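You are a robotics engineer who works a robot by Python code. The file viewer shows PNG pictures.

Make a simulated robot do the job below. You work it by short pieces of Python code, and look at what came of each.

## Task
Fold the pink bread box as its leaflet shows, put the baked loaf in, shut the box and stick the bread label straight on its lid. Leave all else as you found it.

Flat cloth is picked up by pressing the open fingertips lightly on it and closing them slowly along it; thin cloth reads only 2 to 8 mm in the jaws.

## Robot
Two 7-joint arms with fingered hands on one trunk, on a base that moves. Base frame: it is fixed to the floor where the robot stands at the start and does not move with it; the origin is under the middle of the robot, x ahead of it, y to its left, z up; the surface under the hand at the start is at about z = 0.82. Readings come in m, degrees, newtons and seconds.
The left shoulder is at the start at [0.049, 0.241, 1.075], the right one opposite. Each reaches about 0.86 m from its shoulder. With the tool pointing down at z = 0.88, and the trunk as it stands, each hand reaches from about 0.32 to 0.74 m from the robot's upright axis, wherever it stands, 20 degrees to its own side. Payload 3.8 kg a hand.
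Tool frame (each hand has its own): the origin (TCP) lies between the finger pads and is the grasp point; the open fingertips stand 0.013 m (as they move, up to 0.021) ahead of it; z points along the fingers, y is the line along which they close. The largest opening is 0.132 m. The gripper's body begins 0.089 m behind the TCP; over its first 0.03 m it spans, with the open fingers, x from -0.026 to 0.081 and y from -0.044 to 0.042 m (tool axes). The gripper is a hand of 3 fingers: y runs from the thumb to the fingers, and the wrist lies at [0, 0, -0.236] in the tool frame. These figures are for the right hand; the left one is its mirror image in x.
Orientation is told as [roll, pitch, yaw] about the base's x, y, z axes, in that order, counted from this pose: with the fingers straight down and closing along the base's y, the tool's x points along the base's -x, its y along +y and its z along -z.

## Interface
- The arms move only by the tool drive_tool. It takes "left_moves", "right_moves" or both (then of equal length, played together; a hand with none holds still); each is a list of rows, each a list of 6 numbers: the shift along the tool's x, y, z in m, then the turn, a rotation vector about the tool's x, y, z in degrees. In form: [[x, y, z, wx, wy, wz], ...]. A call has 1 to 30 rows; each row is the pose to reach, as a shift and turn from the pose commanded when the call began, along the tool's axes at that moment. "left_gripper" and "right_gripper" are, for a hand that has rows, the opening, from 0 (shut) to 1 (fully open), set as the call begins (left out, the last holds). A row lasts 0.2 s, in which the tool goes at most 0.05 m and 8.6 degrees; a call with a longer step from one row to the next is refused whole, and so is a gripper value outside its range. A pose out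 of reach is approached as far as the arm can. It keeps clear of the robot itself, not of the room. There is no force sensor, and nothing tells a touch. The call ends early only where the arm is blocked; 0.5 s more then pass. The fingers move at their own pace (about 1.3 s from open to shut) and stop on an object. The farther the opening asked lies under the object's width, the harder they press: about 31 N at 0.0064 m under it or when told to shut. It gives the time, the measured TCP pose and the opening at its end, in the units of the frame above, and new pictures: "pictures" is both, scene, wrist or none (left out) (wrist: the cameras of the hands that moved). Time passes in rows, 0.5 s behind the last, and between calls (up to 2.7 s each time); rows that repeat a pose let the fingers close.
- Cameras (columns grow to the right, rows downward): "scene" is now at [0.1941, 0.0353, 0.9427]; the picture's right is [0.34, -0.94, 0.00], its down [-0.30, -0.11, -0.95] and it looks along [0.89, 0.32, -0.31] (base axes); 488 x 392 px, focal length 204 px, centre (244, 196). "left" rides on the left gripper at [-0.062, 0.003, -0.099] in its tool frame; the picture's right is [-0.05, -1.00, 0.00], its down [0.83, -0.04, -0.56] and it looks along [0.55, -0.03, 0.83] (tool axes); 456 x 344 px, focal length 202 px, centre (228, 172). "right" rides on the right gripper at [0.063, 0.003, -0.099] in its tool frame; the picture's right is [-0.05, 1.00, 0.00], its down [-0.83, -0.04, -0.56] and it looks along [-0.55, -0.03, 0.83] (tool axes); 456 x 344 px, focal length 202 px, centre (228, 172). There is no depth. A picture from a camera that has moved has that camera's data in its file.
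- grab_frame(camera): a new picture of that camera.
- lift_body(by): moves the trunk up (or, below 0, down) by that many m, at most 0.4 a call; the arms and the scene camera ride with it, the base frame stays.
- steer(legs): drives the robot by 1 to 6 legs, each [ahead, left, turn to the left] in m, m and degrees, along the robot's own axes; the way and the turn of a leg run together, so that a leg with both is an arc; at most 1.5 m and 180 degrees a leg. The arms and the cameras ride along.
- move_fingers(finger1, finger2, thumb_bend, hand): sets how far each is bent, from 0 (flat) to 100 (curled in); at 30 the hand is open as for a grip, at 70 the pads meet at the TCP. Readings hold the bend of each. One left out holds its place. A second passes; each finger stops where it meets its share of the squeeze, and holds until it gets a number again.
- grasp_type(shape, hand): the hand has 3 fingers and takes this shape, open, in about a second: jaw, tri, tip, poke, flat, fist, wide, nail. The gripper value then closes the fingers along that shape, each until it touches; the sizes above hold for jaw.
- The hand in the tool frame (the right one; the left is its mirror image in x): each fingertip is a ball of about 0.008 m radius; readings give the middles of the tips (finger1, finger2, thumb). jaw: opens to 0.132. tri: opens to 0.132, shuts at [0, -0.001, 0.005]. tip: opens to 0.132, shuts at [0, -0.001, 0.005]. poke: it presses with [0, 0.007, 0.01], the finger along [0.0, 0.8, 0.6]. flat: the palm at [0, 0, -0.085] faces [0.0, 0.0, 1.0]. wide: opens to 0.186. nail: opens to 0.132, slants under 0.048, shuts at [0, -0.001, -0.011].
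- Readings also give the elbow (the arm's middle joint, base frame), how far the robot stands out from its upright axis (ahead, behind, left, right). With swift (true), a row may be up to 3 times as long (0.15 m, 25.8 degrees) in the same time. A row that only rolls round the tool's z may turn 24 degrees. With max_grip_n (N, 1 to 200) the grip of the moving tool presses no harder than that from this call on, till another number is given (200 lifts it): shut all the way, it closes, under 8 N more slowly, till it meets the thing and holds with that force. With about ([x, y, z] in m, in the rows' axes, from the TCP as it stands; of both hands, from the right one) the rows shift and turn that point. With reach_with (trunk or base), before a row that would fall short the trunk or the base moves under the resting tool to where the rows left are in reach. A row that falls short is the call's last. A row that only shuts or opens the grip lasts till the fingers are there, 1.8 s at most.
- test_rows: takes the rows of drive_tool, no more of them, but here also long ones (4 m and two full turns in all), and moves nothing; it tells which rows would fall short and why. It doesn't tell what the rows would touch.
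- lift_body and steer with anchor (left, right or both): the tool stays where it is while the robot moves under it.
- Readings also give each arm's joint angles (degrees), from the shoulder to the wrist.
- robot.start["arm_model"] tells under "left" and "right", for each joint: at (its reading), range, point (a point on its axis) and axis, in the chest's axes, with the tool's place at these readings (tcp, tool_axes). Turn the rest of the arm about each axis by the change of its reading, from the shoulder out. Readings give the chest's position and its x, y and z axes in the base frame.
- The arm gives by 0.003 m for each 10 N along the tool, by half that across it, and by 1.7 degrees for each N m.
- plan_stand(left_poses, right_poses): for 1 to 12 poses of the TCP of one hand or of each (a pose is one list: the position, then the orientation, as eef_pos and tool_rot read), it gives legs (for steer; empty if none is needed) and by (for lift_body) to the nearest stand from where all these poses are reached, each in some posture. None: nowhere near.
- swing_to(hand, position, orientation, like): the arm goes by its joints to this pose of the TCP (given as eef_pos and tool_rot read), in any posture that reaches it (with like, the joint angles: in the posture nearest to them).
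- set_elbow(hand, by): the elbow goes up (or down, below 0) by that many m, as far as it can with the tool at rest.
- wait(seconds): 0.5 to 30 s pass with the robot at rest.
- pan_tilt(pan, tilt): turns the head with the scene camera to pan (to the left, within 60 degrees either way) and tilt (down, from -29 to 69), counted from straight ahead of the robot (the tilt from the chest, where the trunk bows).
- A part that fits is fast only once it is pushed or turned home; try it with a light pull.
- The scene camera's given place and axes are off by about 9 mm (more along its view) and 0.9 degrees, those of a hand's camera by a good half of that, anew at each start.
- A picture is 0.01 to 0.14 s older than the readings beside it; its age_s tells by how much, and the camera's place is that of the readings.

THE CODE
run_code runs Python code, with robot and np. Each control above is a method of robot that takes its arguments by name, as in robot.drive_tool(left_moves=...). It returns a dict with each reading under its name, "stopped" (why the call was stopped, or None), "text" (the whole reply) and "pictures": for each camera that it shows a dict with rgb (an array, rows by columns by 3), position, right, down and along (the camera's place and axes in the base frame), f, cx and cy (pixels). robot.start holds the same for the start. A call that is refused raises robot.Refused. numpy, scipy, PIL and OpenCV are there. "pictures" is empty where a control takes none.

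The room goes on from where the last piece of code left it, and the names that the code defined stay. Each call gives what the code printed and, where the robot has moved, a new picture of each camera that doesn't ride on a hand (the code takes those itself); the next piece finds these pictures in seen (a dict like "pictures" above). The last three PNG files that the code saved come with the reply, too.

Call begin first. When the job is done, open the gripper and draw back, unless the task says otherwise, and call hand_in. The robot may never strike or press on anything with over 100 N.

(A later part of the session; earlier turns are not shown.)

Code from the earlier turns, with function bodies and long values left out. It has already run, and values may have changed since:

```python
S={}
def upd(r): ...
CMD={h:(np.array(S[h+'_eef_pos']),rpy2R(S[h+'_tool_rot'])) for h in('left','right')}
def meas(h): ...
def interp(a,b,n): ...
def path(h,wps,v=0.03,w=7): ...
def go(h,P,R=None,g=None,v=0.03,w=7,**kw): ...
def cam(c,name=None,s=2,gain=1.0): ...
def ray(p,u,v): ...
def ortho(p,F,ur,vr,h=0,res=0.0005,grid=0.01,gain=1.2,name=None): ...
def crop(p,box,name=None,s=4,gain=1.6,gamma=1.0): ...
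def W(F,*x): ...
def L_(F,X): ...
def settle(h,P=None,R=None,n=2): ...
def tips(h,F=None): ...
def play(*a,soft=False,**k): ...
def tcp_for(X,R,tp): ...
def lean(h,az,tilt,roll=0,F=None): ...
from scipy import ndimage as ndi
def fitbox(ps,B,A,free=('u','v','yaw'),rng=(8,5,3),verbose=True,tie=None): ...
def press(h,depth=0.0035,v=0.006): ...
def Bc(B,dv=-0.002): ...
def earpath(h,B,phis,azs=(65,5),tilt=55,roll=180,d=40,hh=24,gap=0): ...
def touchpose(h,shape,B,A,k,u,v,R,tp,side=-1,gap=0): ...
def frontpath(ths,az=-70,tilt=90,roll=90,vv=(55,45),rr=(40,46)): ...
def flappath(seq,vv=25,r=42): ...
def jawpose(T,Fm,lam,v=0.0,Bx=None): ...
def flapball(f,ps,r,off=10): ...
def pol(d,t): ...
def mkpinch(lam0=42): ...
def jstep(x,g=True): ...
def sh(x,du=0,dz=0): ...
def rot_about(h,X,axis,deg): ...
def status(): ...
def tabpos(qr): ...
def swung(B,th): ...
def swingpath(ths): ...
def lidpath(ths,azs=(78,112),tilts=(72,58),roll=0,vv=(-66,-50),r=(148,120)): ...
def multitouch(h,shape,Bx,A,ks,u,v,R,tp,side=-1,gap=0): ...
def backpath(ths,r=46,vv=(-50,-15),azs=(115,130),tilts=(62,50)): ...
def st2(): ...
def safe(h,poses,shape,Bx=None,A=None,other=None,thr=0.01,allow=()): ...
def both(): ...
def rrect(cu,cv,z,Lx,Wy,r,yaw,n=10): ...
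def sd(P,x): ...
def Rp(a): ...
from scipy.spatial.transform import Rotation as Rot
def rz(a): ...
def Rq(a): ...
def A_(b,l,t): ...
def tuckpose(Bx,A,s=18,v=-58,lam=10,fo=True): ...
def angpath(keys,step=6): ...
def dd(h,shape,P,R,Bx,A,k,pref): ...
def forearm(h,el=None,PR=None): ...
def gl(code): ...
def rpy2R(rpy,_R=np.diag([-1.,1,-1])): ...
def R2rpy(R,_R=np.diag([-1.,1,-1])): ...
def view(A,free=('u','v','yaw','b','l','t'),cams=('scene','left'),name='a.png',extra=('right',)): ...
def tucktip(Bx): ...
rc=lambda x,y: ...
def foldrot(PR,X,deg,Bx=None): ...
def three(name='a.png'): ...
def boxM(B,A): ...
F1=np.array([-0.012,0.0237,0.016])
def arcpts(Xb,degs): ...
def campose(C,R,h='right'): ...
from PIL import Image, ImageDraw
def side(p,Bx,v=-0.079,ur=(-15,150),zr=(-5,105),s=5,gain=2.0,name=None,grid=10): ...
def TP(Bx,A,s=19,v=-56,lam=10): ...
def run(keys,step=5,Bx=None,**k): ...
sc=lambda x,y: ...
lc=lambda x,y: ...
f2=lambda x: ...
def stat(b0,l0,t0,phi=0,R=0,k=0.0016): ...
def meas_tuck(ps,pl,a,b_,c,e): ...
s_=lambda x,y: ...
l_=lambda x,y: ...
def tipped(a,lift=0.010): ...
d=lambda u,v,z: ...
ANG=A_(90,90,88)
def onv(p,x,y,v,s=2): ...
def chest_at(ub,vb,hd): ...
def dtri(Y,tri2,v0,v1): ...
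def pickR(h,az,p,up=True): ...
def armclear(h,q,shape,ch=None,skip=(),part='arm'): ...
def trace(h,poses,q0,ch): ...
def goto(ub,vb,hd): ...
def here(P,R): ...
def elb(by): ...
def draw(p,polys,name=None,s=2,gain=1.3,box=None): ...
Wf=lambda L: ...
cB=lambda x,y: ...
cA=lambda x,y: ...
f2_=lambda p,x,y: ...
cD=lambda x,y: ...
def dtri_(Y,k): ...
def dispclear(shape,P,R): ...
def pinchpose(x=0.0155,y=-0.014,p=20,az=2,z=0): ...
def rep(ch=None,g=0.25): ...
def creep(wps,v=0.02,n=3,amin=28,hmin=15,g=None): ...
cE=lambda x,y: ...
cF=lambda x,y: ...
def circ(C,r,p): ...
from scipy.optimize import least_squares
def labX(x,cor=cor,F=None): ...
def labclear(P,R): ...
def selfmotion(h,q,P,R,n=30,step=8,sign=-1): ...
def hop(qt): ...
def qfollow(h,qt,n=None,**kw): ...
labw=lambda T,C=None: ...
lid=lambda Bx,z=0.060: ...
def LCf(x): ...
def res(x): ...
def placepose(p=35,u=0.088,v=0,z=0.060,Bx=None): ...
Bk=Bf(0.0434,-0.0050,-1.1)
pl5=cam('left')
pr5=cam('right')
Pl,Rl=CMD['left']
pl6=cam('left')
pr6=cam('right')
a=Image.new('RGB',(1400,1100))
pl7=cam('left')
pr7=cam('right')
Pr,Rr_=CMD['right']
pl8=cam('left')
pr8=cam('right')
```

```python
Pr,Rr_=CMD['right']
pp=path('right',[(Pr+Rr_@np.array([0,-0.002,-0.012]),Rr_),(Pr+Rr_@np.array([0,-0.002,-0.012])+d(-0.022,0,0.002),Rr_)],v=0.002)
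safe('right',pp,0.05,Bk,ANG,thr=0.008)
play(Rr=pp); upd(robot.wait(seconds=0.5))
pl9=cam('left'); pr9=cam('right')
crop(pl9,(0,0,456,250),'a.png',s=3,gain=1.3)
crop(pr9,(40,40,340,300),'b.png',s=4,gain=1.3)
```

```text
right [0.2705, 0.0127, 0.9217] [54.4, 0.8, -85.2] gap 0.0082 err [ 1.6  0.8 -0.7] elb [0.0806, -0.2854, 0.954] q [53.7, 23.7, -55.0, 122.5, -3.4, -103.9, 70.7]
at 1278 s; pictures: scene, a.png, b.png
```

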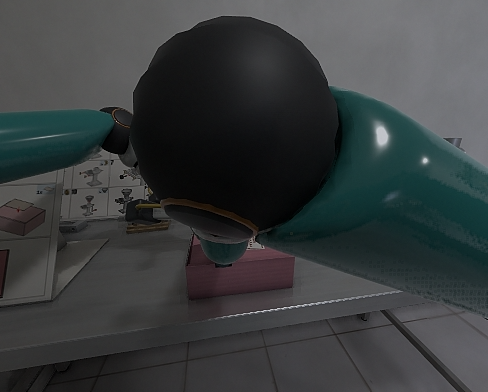

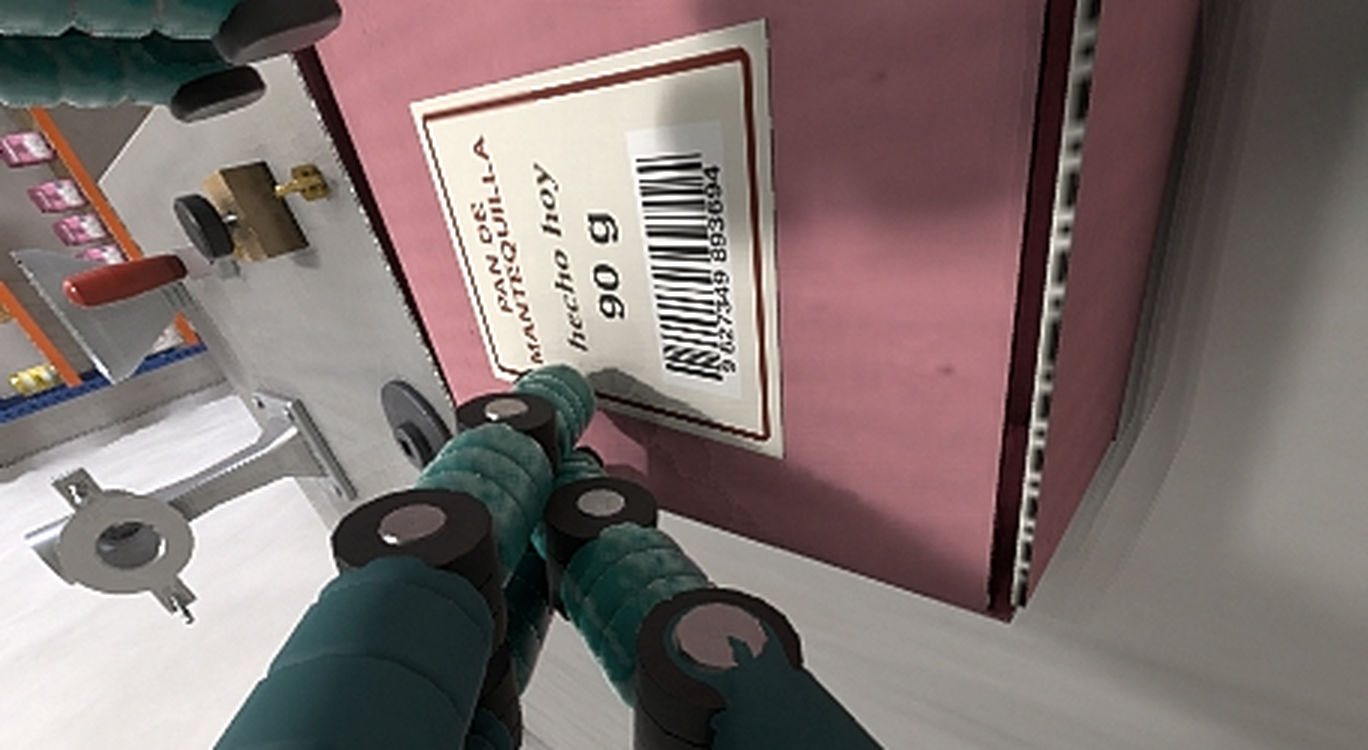

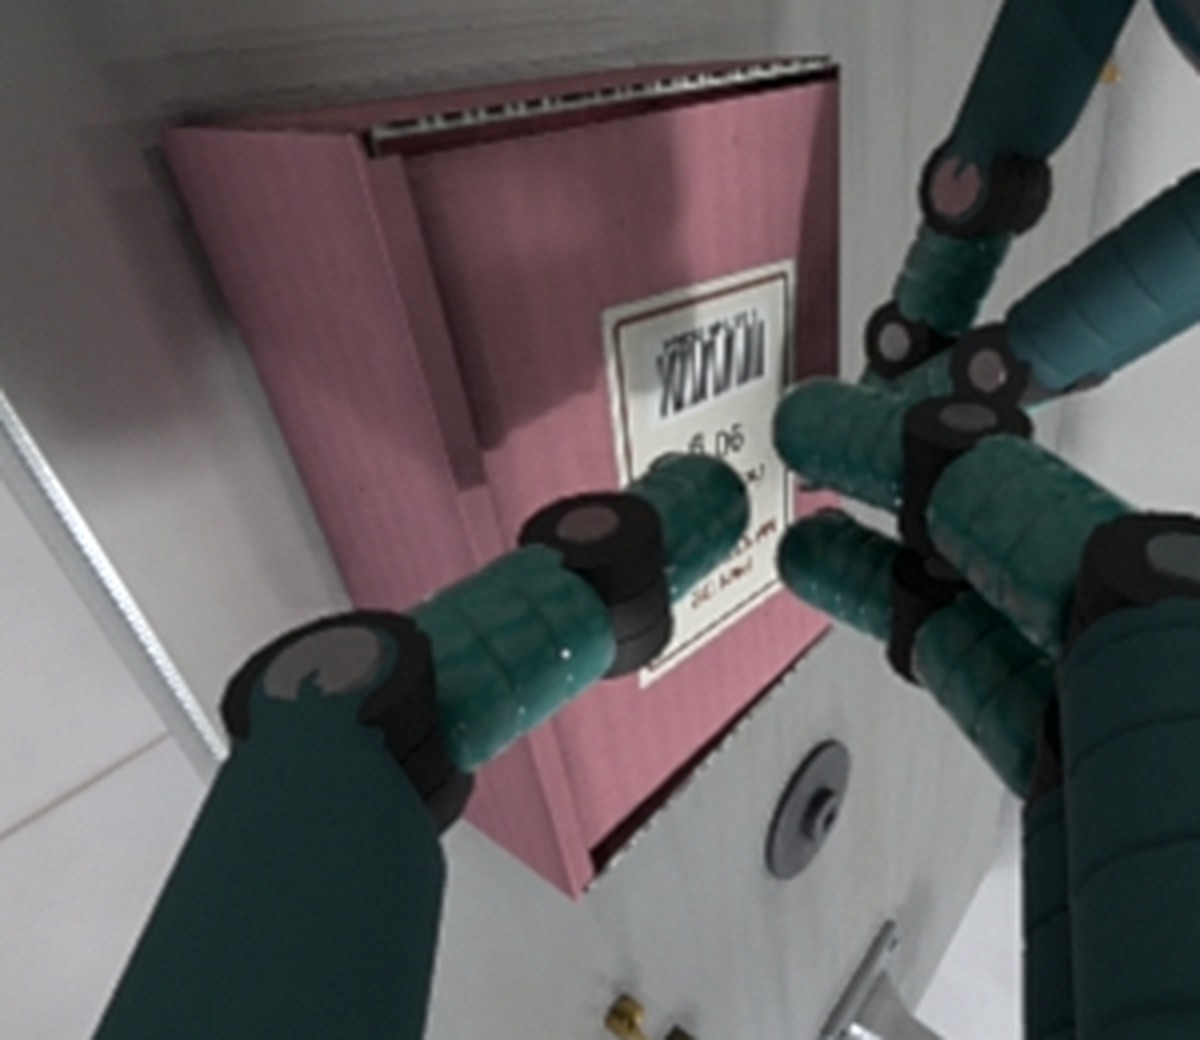

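```python
Pr,Rr_=CMD['right']
pp=path('right',[(Pr+d(0.005,-0.03,0.015),Rr_),(Pr+d(0.03,-0.15,0.04),Rr_)],v=0.02)
safe('right',pp,0.05,Bk,ANG,other=('flat',*meas('left')),thr=0.008)
play(Rr=pp); upd(robot.wait(seconds=0.5))
ps9=cam('scene'); pr10=cam('right'); pl10=cam('left')
c9=np.array([(767,18),(784,459),(499,380),(410,104)])/3
BL,AL=fitbox([pl10],Bk,ANG,free=('u','v','z','yaw'))
def lidframe(Bx,l):
    # lid top plane, hinged at u=114,z=60; l = sink angle in degrees
    R=Bx[1]@Rot.from_euler('y',-l,degrees=True).as_matrix(); return (W(Bx,0.114,0,0.060)-R@np.array([0.114,0,0]),R)
def onplane(p,px,F):
    o,dd=ray(p,*px); n=F[1][:,2]; return L_(F,o+dd*((F[0]-o)@n)/(dd@n))
for l in (0,2,4,5,6):
    F=lidframe(BL,l); X=np.array([onplane(pl10,c,F)[:2] for c in c9])*1000
    E=np.array([onplane(pl10,np.array(c)/3,F)[:2] for c in ((988,608),(1043,0),(660,512),(313,45),(445,370))])*1000
    print(l,X.round(1).tolist(),[np.linalg.norm(X[i]-X[(i+1)%4]).round(1) for i in range(4)],E.round(1).tolist())
crop(ps9,(150,180,330,320),'a.png',s=7,gain=1.4)
crop(pl10,(0,0,456,250),'b.png',s=3,gain=1.3)
```

```text
right [0.3127, -0.1347, 0.9619] [54.4, 0.8, -85.2] gap 0.0082 err [ 2.2  0.6 -0.5] elb [0.0508, -0.4254, 0.9953] q [45.2, 48.6, -36.4, 133.5, 14.4, -91.9, 64.5]
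fit {'u': 40.8, 'v': -4.6, 'z': 0.7, 'yaw': -1.8} med 0.12 {'floor': 6, 'sL': 10, 'b': 26, 'l': 35, 'sR': 19}
0 [[35.1, 49.6], [92.9, 44.0], [88.0, -41.6], [30.1, -33.8]] [np.float64(58.1), np.float64(85.8), np.float64(58.5), np.float64(83.5)] [[111.5, 78.0], [40.0, 77.8], [114.6, 7.6], [14.8, -64.1], [88.1, -69.9]]
2 [[34.8, 47.7], [93.4, 43.5], [88.6, -43.3], [29.6, -39.2]] [np.float64(58.8), np.float64(86.9), np.float64(59.1), np.float64(87.0)] [[111.6, 78.0], [39.9, 77.0], [114.6, 7.6], [13.5, -72.0], [88.7, -72.0]]
4 [[34.4, 45.8], [93.9, 42.9], [89.1, -45.0], [29.0, -44.7]] [np.float64(59.5), np.float64(88.1), np.float64(60.1), np.float64(90.6)] [[111.7, 78.0], [39.7, 76.2], [114.6, 7.6], [12.0, -80.2], [89.2, -74.0]]
5 [[34.2, 44.8], [94.1, 42.7], [89.3, -45.8], [28.6, -47.5]] [np.float64(59.9), np.float64(88.6), np.float64(60.7), np.float64(92.5)] [[111.7, 78.0], [39.6, 75.8], [114.5, 7.6], [11.2, -84.4], [89.4, -74.9]]
6 [[33.9, 43.8], [94.3, 42.4], [89.6, -46.6], [28.3, -50.3]] [np.float64(60.4), np.float64(89.1), np.float64(61.4), np.float64(94.3)] [[111.7, 78.0], [39.5, 75.4], [114.5, 7.7], [10.3, -88.6], [89.6, -75.9]]
at 1281 s; pictures: scene, a.png, b.png
```

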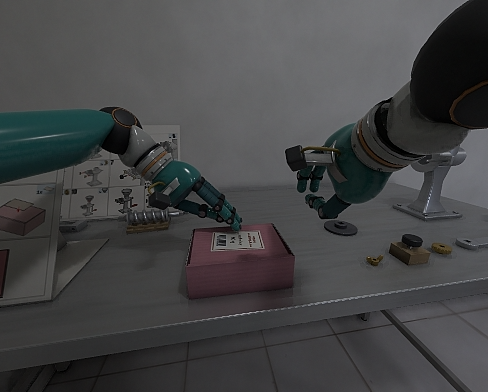

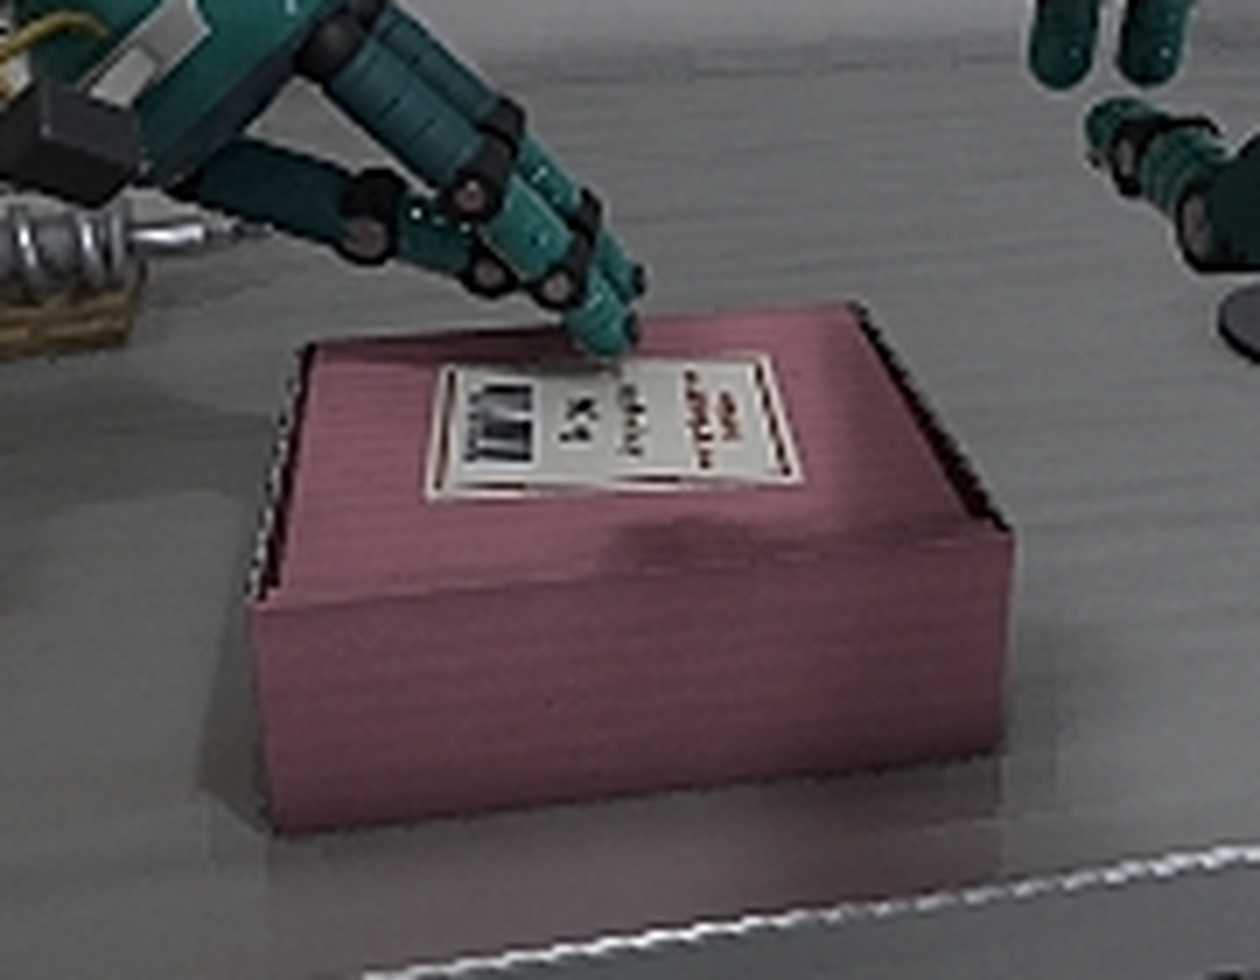

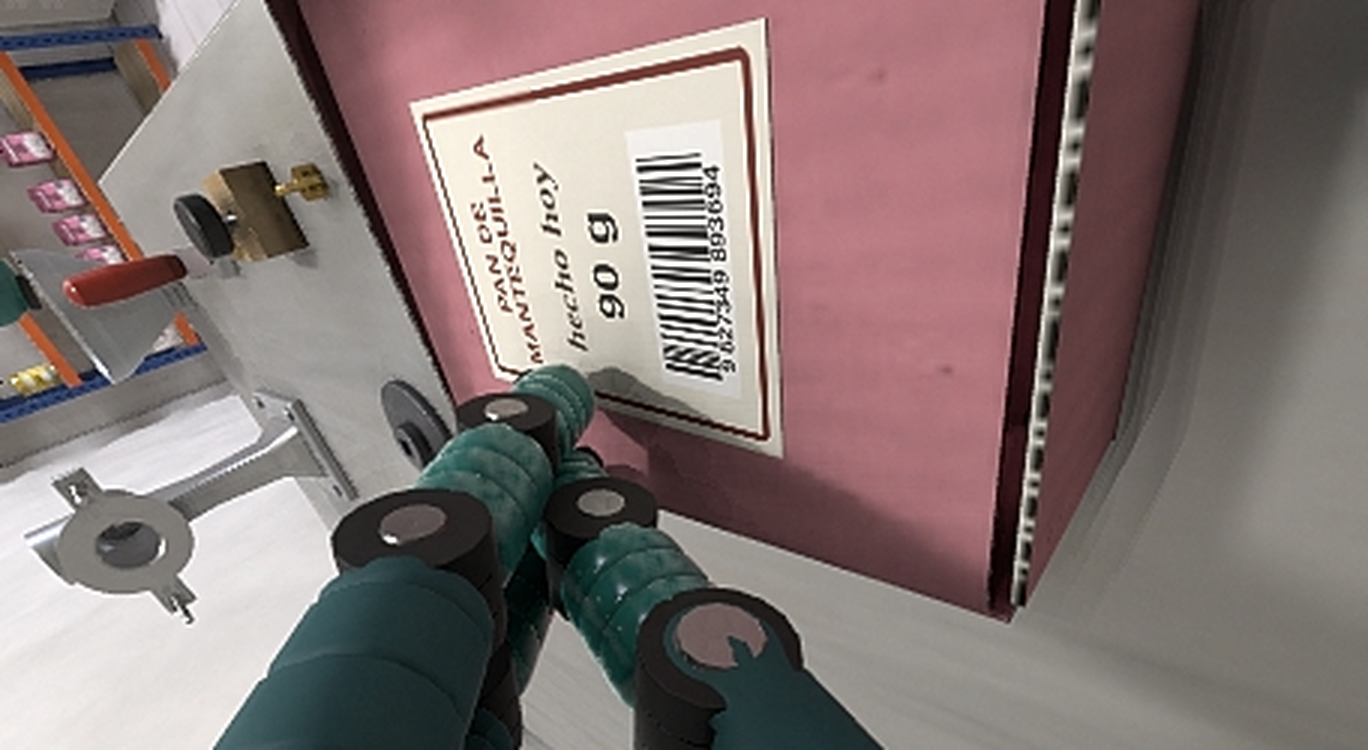

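```python
Pl,Rl=CMD['left']
Rv=lean('left',-92,15,roll=0)
pl=path('left',[(Pl+d(0,0.0,0.02),Rl),(W(Bk,0.105,0.03,0.13),Rv)],v=0.02,w=6)
safe('left',pl[1:],'flat',Bk,ANG,other=(0.05,*meas('right')),thr=0.008,allow=('l/',))
print(min(armclear('left',q,'flat',part='all')[0] for q,e,el in trace('left',pl,S['left_joint angles'],None)))
play(L=pl); upd(robot.wait(seconds=0.6))
plA=cam('left','a.png',s=3,gain=1.2); psA=cam('scene'); crop(psA,(150,180,330,320),'b.png',s=7,gain=1.4)
```

```text
(70, 'panel/fore')
left [0.3658, 0.0207, 0.9513] [14.8, 0.2, -176.5] gap 0.0002 err [-1.1 -0.9 -0.2] elb [0.1257, 0.2558, 1.1314] q [90.5, 21.1, -50.9, 55.2, 79.5, -90.2, -43.6]
at 1284 s; pictures: scene, a.png, b.png
```

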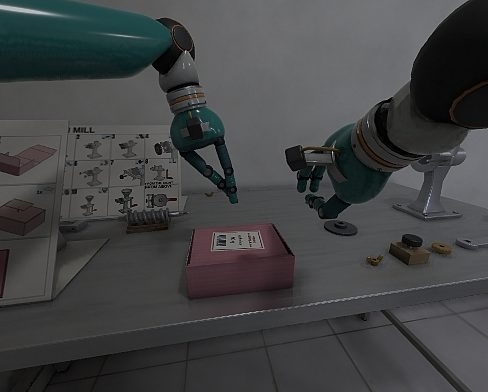

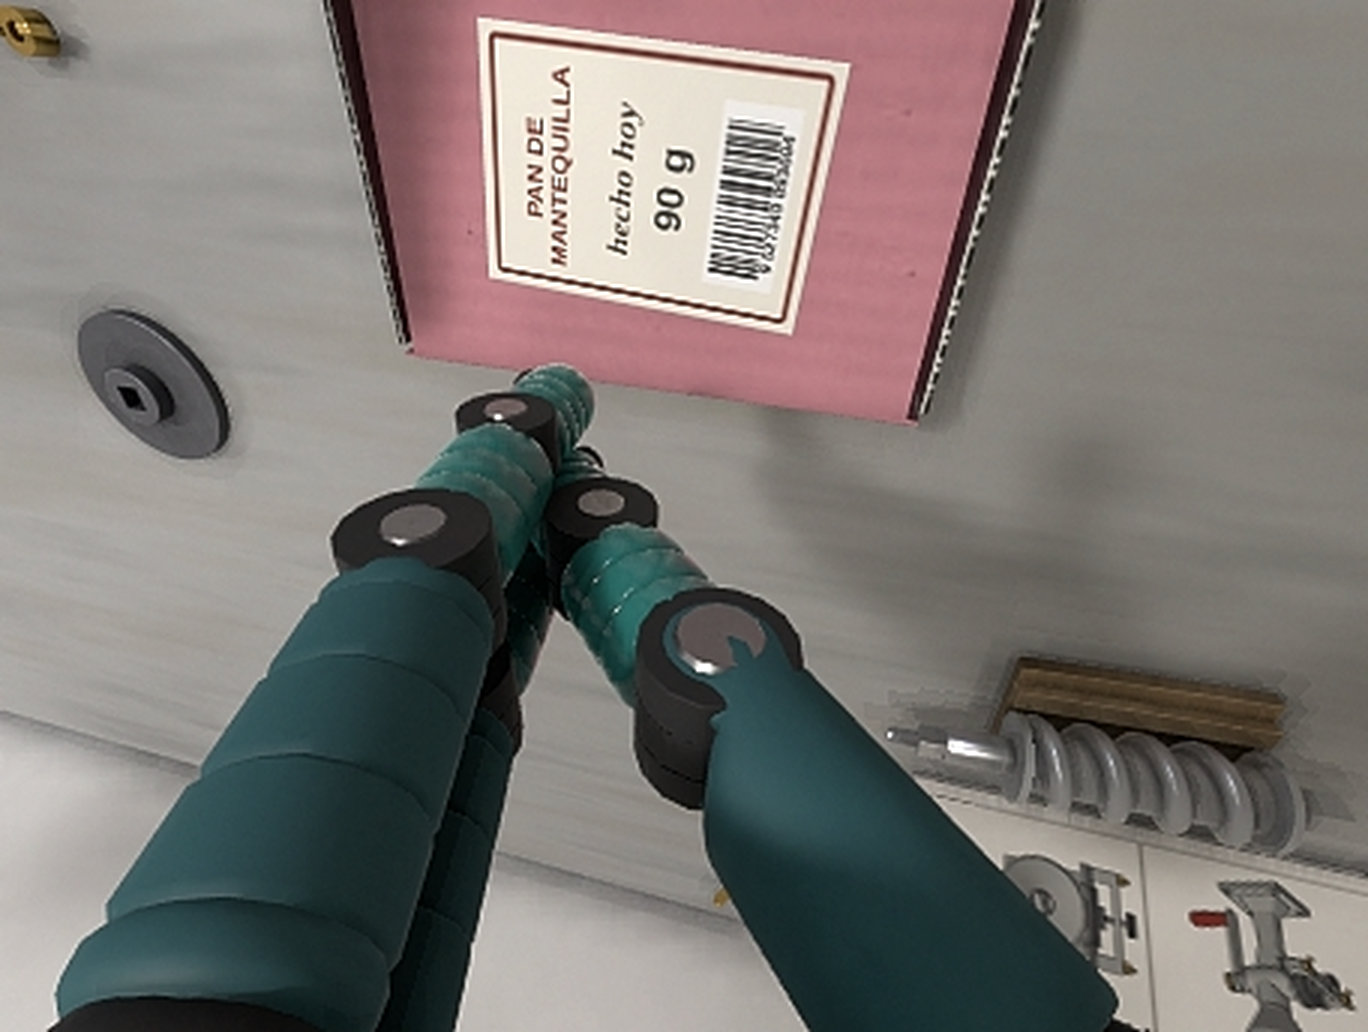

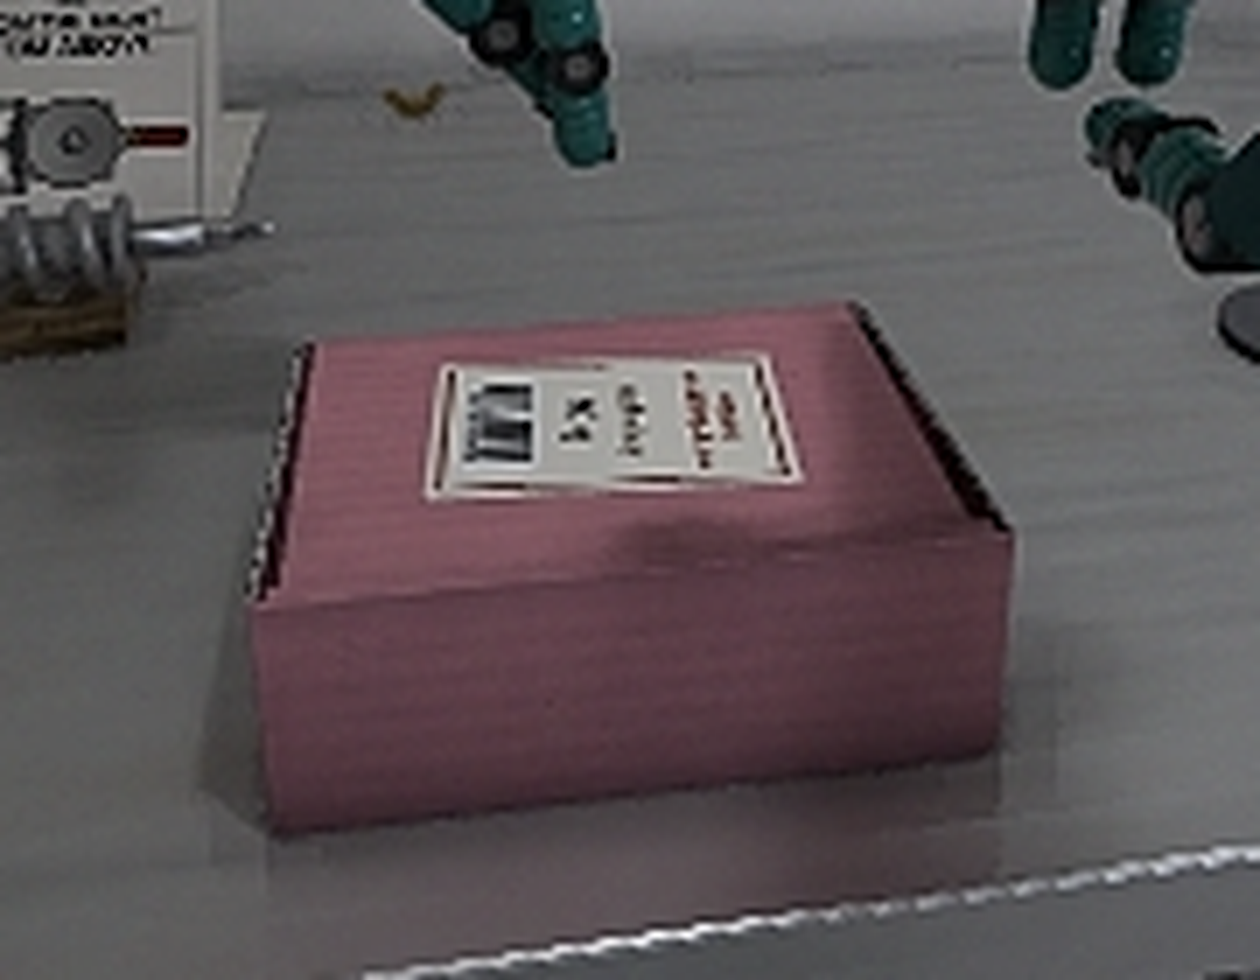

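```python
def edgefit(p,a,b,chan,rr=4,sign=None,n=40):
    a,b=np.array(a,float),np.array(b,float); t=(b-a)/np.linalg.norm(b-a); nn=np.array([t[1],-t[0]]); pts=[]
    for s in np.linspace(0.08,0.92,n):
        c=a+(b-a)*s; ss=np.arange(-rr,rr+.01,.1); v=ndi.map_coordinates(chan,(c+ss[:,None]*nn-0.5)[:,::-1].T,order=1)
        g=np.gradient(ndi.gaussian_filter1d(v,5)); g=np.abs(g) if sign is None else g*sign; k=g.argmax(); pts.append(c+ss[k]*nn)
    return np.array(pts)
def line(X):
    for i in range(3):
        m=X.mean(0); t=np.linalg.svd(X-m)[2][0]; r=np.abs((X-m)@[t[1],-t[0]]); X=X[r<=max(np.percentile(r,80),1e-9)]
    return m,t
def inter(l1,l2):
    s=np.linalg.solve(np.array([l1[1],-l2[1]]).T,l2[0]-l1[0]); return l1[0]+s[0]*l1[1]
def measlabel(p,c,back,ls=(3,4,5),Bx=None,rr=2):
    Bx=Bx or Bk; im=p['rgb'].astype(float); G=im[...,1]; RG=im[...,0]-im[...,1]
    E=[edgefit(p,c[i],c[(i+1)%4],RG*0+G,rr=rr) for i in range(4)]; Eb=np.vstack([edgefit(p,a,b,RG) for a,b in back])
    for l in ls:
        F=lidframe(Bx,l); L=[line(np.array([onplane(p,x,F)[:2] for x in e])*1000) for e in E]; Lb=line(np.array([onplane(p,x,F)[:2] for x in Eb])*1000)
        X=np.array([inter(L[i-1],L[i]) for i in range(4)]); ang=lambda t:(np.degrees(np.arctan2(t[1],t[0]))+45)%90-45
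        print(l,X.round(1).tolist(),'sides',[round(np.linalg.norm(X[i]-X[(i+1)%4]),1) for i in range(4)],'ang',[round(ang(x[1]),1) for x in L],'back',round(ang(Lb[1]),1),Lb[0].round(1),'ctr',X.mean(0).round(1))
cA=np.array([(851,62),(793,335),(490,278),(477,16)])/3
measlabel(plA,cA,[(np.array((905,422))/3,np.array((610,381))/3),(np.array((510,367))/3,np.array((412,354))/3)])
F=lidframe(Bk,4); print([(onplane(plA,np.array(c)/3,F)*1000).round(1) for c in ((905,415),(1015,0),(412,345),(352,0))])
ortho(plA,F,(-0.01,0.13),(-0.1,0.1),res=0.0002,name='a.png')
```

```text
3 [[33.4, 45.8], [92.6, 41.7], [86.2, -47.2], [27.0, -42.9]] sides [np.float64(59.3), np.float64(89.2), np.float64(59.3), np.float64(89.0)] ang [np.float64(-4.0), np.float64(-4.1), np.float64(-4.2), np.float64(-4.1)] back -0.0 [113.2  -8.7] ctr [59.8 -0.6]
4 [[33.3, 45.8], [92.7, 41.7], [86.3, -47.5], [26.8, -43.8]] sides [np.float64(59.6), np.float64(89.5), np.float64(59.6), np.float64(89.8)] ang [np.float64(-3.9), np.float64(-4.1), np.float64(-3.6), np.float64(-4.1)] back -0.0 [113.2  -8.7] ctr [59.8 -0.9]
5 [[33.1, 45.7], [92.8, 41.7], [86.4, -47.8], [26.5, -44.6]] sides [np.float64(59.9), np.float64(89.7), np.float64(59.9), np.float64(90.6)] ang [np.float64(-3.9), np.float64(-4.1), np.float64(-3.0), np.float64(-4.2)] back -0.0 [113.2  -8.7] ctr [59.7 -1.2]
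[array([110.6,  75.4,  -0. ]), array([22. , 76.3, -0. ]), array([109.5, -77.2,   0. ]), array([ 24. , -77.9,  -0. ])]
at 1284 s; pictures: a.png
```

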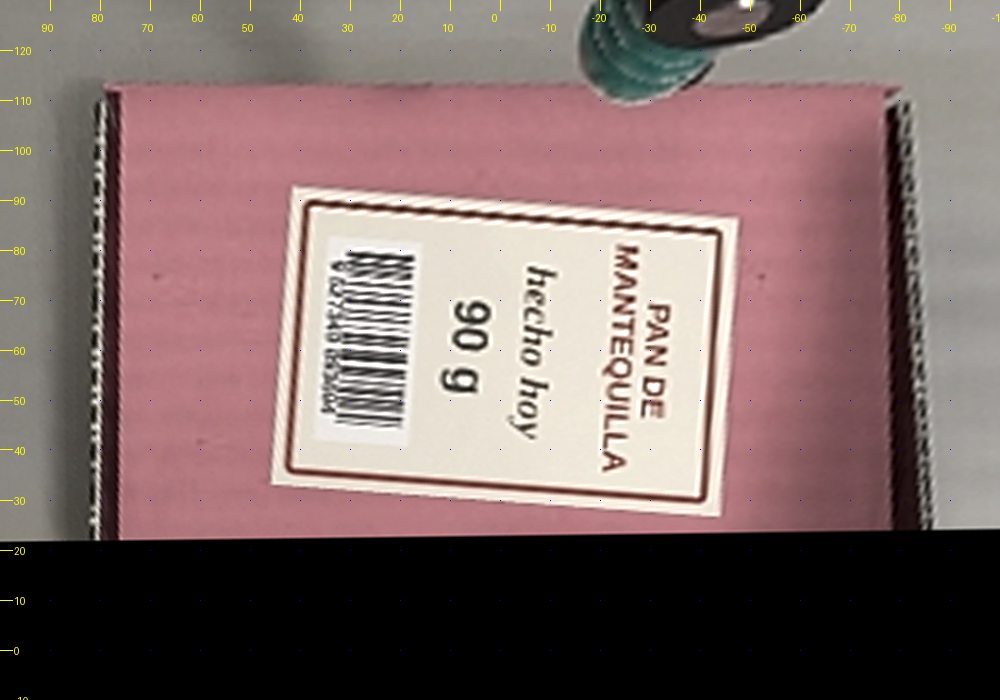

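```python
RN=lean('left',-92,30,roll=22)
def lidz(u,l=3.3): return 0.060-(0.114-u)*np.tan(np.radians(l))
def tipP(u,v,h,R=None,l=3.3):
    R=RN if R is None else R
    return tcp_for(W(Bk,u,v,lidz(u,l)+0.008+h),R,F1)
P0=tipP(0.100,0.035,0.003)
print((((P0+np.array([[-0.012,0.0237,0.016],[0.012,0.0237,0.016],[0,0.021,0.002]])@RN.T)-Bk[0])@Bk[1]*1000).round(1))
pl=path('left',[(P0+np.array([0,0,0.015]),RN)],v=0.015,w=5)
safe('left',pl,'flat',Bk,ANG,other=(0.05,*meas('right')),thr=0.008)
play(L=pl); settle('left',*pl[-1]); go('left',P0,RN,v=0.004); upd(robot.wait(seconds=0.5))
print(tips('left',Bk)*1000)
plB=cam('left','a.png',s=3,gain=1.2); psB=cam('scene'); crop(psB,(150,180,330,320),'b.png',s=7,gain=1.4)
```

```text
[[100.   35.   70.2]
 [122.1  26.9  74.7]
 [112.2  40.1  83.3]]
left [0.3784, 0.0507, 0.9123] [28.4, 10.9, 164.2] gap 0.0002 err [-1.7  0.1  0.5] elb [0.1068, 0.3003, 1.0847] q [79.8, 26.1, -44.2, 55.9, 85.4, -81.0, -77.0]
left [0.38, 0.0515, 0.8956] [28.3, 10.9, 164.7] gap 0.0002 err [-0.1  0.9 -1.2] elb [0.1047, 0.2989, 1.0785] q [78.7, 25.5, -44.4, 54.8, 84.6, -79.7, -77.9]
[[ 99.3271  34.3123  68.6991]
 [121.8375  27.8046  73.6548]
 [111.8598  39.5307  82.7258]]
at 1289 s; pictures: scene, a.png, b.png
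```

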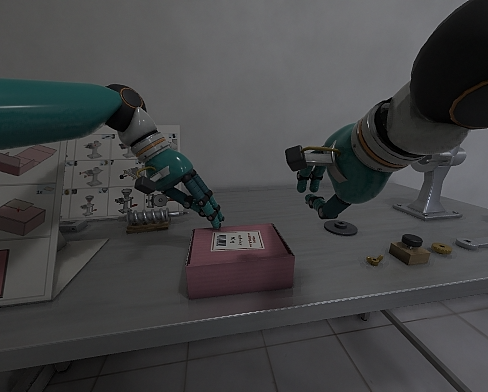

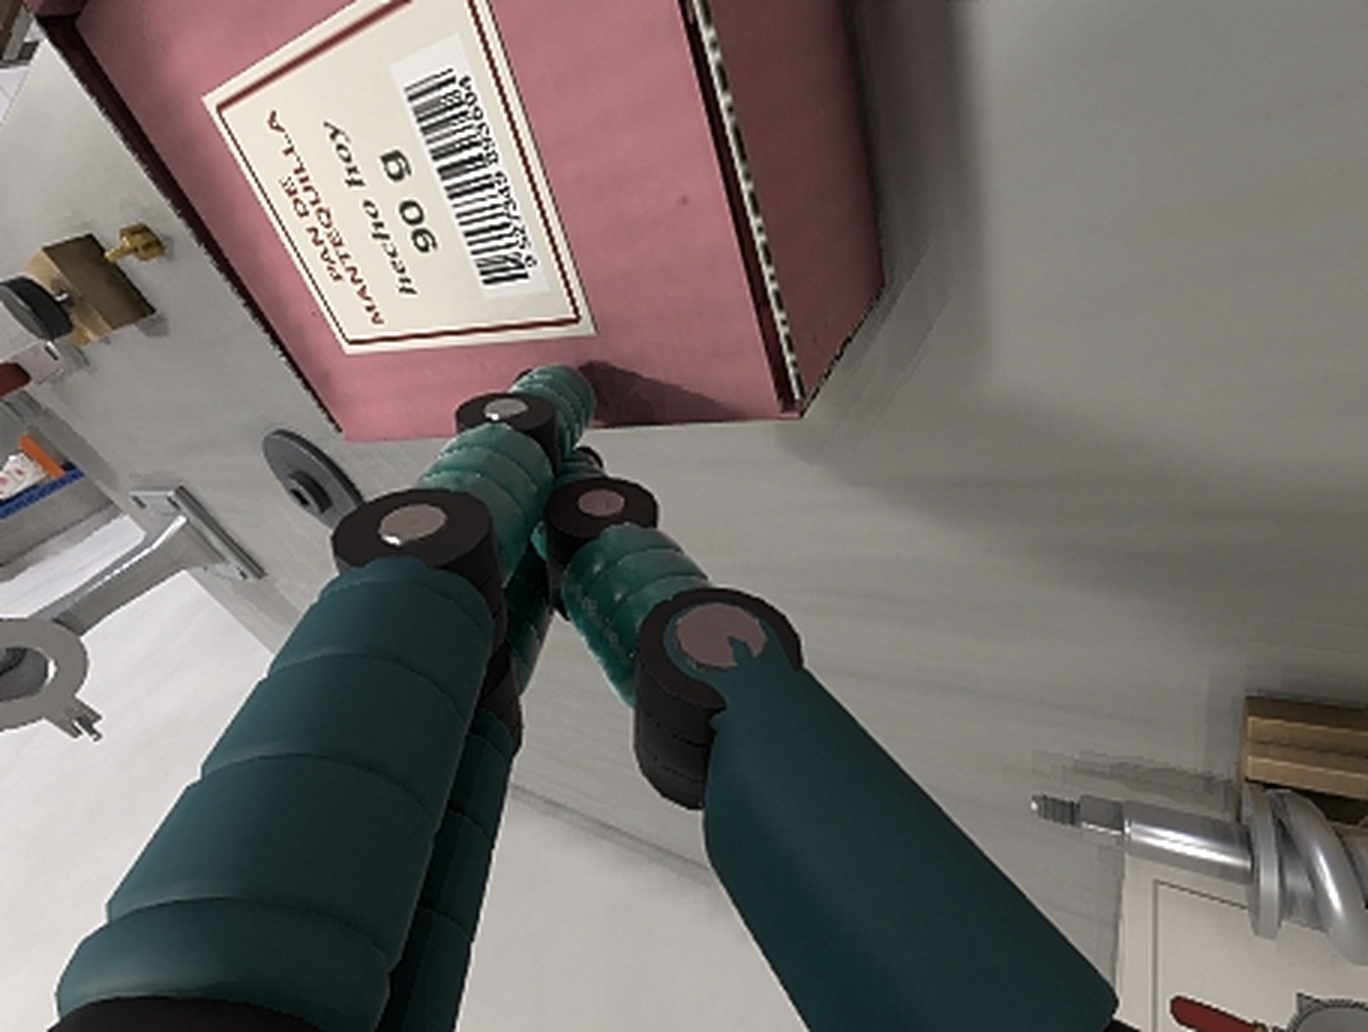

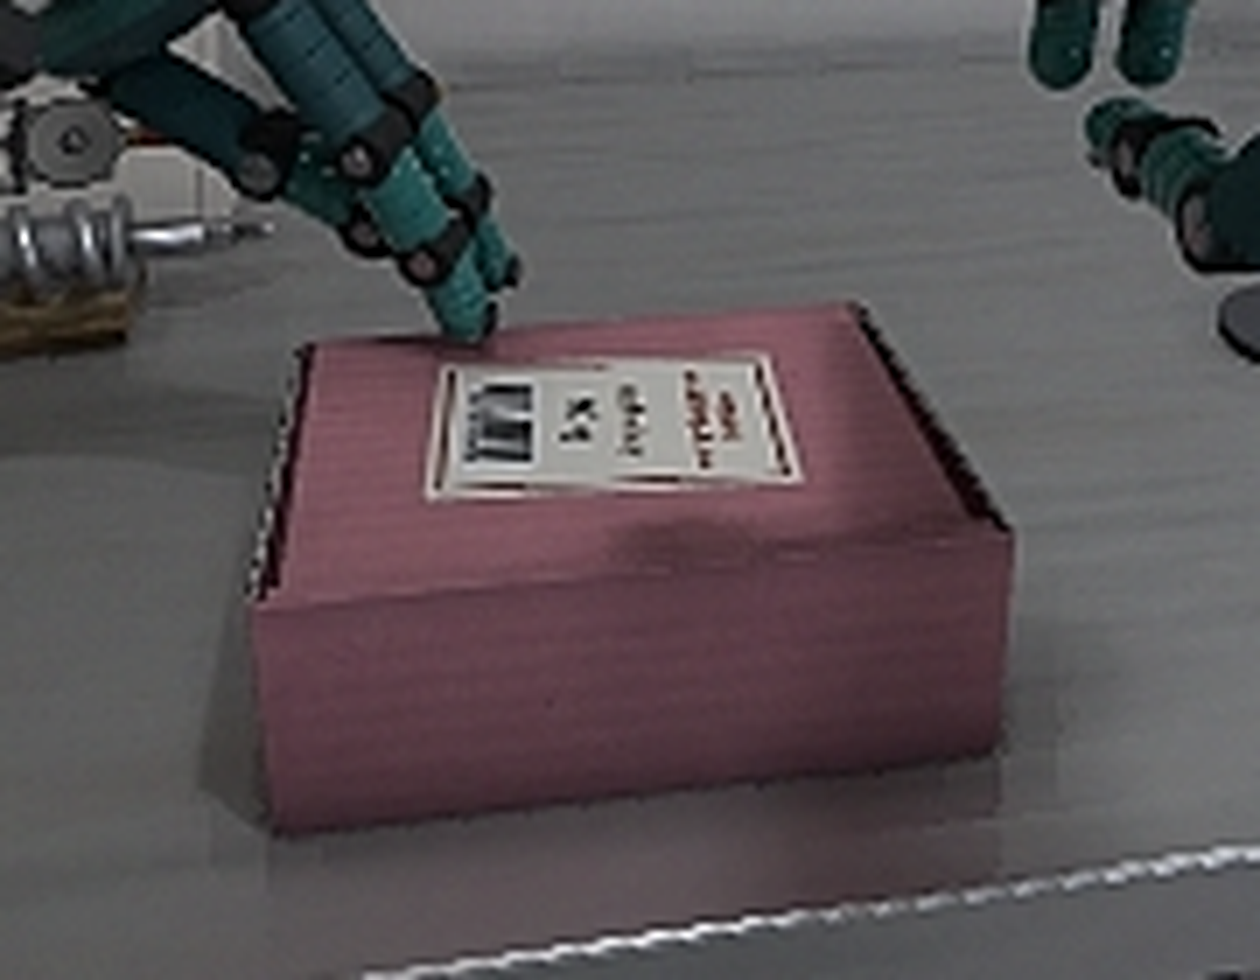

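```python
cS=np.array([(425,498),(440,362),(768,352),(805,481)])/7+[150,180]
fS=np.array([(275,833),(995,752)])/7+[150,180]
def sm(p):
    im=p['rgb'].astype(float); G=im[...,1]; RG=im[...,0]-im[...,1]
    near=edgefit(p,cS[3],cS[0],RG,rr=3,n=60); m,t=line(near); y=lambda x:m[1]+(x-m[0])*t[1]/t[0]
    lf=edgefit(p,cS[0],cS[1],RG,rr=2.5,n=30); rt=edgefit(p,cS[2],cS[3],RG,rr=2.5,n=30); fr=edgefit(p,fS[0],fS[1],RG,rr=3,n=60)
    return np.array([y(cS[0][0]),y(cS[3][0]),lf[:,0].mean(),rt[:,0].mean(),np.median(fr[:,1])])
base=sm(psB); print(base, sm(psA)-base)
hh=0.003
for i in range(7):
    hh-=0.0005; play(L=[(tipP(0.100,0.035,hh),RN)]*2,quiet=True); p=cam('scene'); dlt=sm(p)-base
    print(round(hh*1000,1),dlt.round(2),(tips('left',Bk)[0]*1000).round(1))
    if dlt[:2].mean()-dlt[4]>0.15: break
plC=cam('left'); crop(plC,(120,80,280,180),'a.png',s=8,gain=1.3); crop(p,(150,180,330,320),'b.png',s=7,gain=1.4)
```

```text
[251.7732 248.8295 211.3649 262.4885 293.247 ] [-0.1519 -0.0011 -0.1027 -0.0513 -0.0654]
2.5 [-0.02 -0.1  -0.05  0.08 -0.05] [98.2 34.3 68.2]
2.0 [-0.05 -0.08 -0.07  0.01  0.27] [100.3  34.7  67.3]
1.5 [-0.08 -0.07 -0.12  0.03 -0.2 ] [100.3  34.9  67.3]
1.0 [-0.11 -0.05  0.02  0.02 -0.1 ] [98.9 34.4 66.1]
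0.5 [ 0.04  0.03 -0.06  0.06 -0.08] [98.7 34.4 66. ]
0.0 [ 0.16 -0.14 -0.11  0.03  0.27] [98.6 35.5 65.1]
-0.5 [-0.03 -0.01 -0.08  0.05  0.45] [98.8 34.8 65.5]
at 1293 s; pictures: scene, a.png, b.png
```

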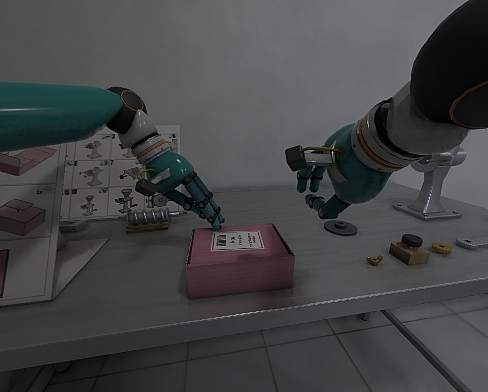

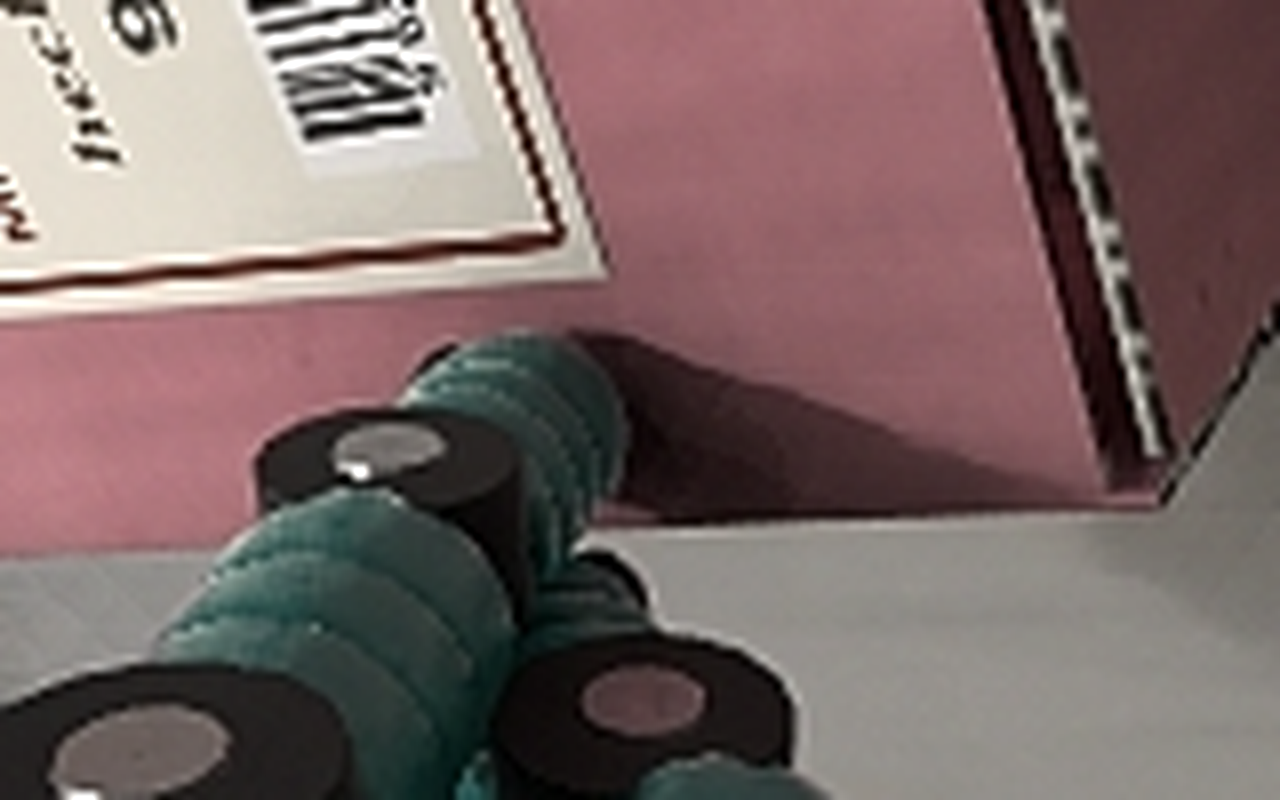

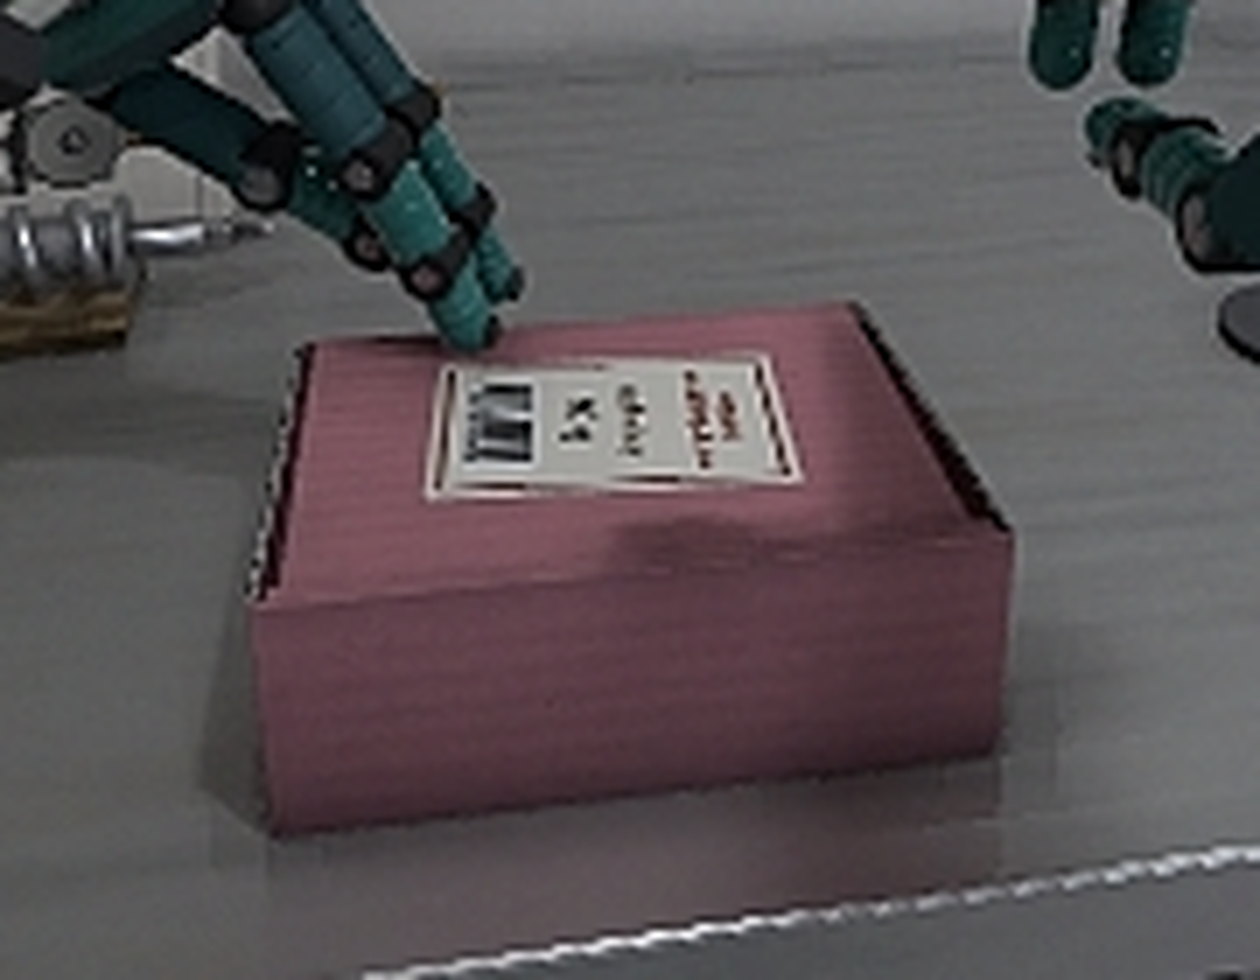

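```python
def labpose(p,c,rr=2.5):
    im=p['rgb'].astype(float); RG=im[...,0]-im[...,1]
    E=[edgefit(p,a,b,RG,rr=rr) for a,b in c]   # left, far, right, near edges
    F0=lidframe(Bk,3.3)
    def Fx(x): R=F0[1]@Rot.from_rotvec(x[3:6]).as_matrix(); return (W(F0,0.06+x[0],x[1],x[2]),R)
    def res(x):
        F=Fx(x); r=[]
        for e,(ax,val) in zip(E,((1,.045),(0,.03),(1,-.045),(0,-.03))): r+=[(onplane(p,q,F)[ax]-val)*1000 for q in e]
        return np.r_[r,np.degrees(x[3:5])*1.0]
    so=least_squares(res,np.zeros(6),loss='soft_l1',f_scale=0.2,x_scale=[.001]*3+[.01]*3); F=Fx(so.x); T=p['tool']
    print((so.x[:3]*1000).round(1),np.degrees(so.x[3:]).round(1),'tip',(L_(F,T[0]+T[1]@F1)*1000).round(1),np.median(np.abs(so.fun)).round(2)); return F
cB=[np.array(x)/3 for x in (((500,10),(596,334)),((596,334),(346,353)),((346,353),(203,98)),((203,98),(340,8)))]
labpose(plB,cB)
crop(plC,(0,0,456,344),'a.png',s=3,gain=1.2)
cAe=[(cA[i],cA[(i+1)%4]) for i in range(4)]; labpose(plA,cAe)
```

```text
[-1.6 -0.  -1.5] [-0.3  0.3 -4.2] tip [39.5 38.7 11.6] 0.05
[-0.1 -0.9 -0.7] [-0.   0.  -4.1] tip [34.8  6.  62.1] 0.05
at 1293 s; pictures: a.png
```

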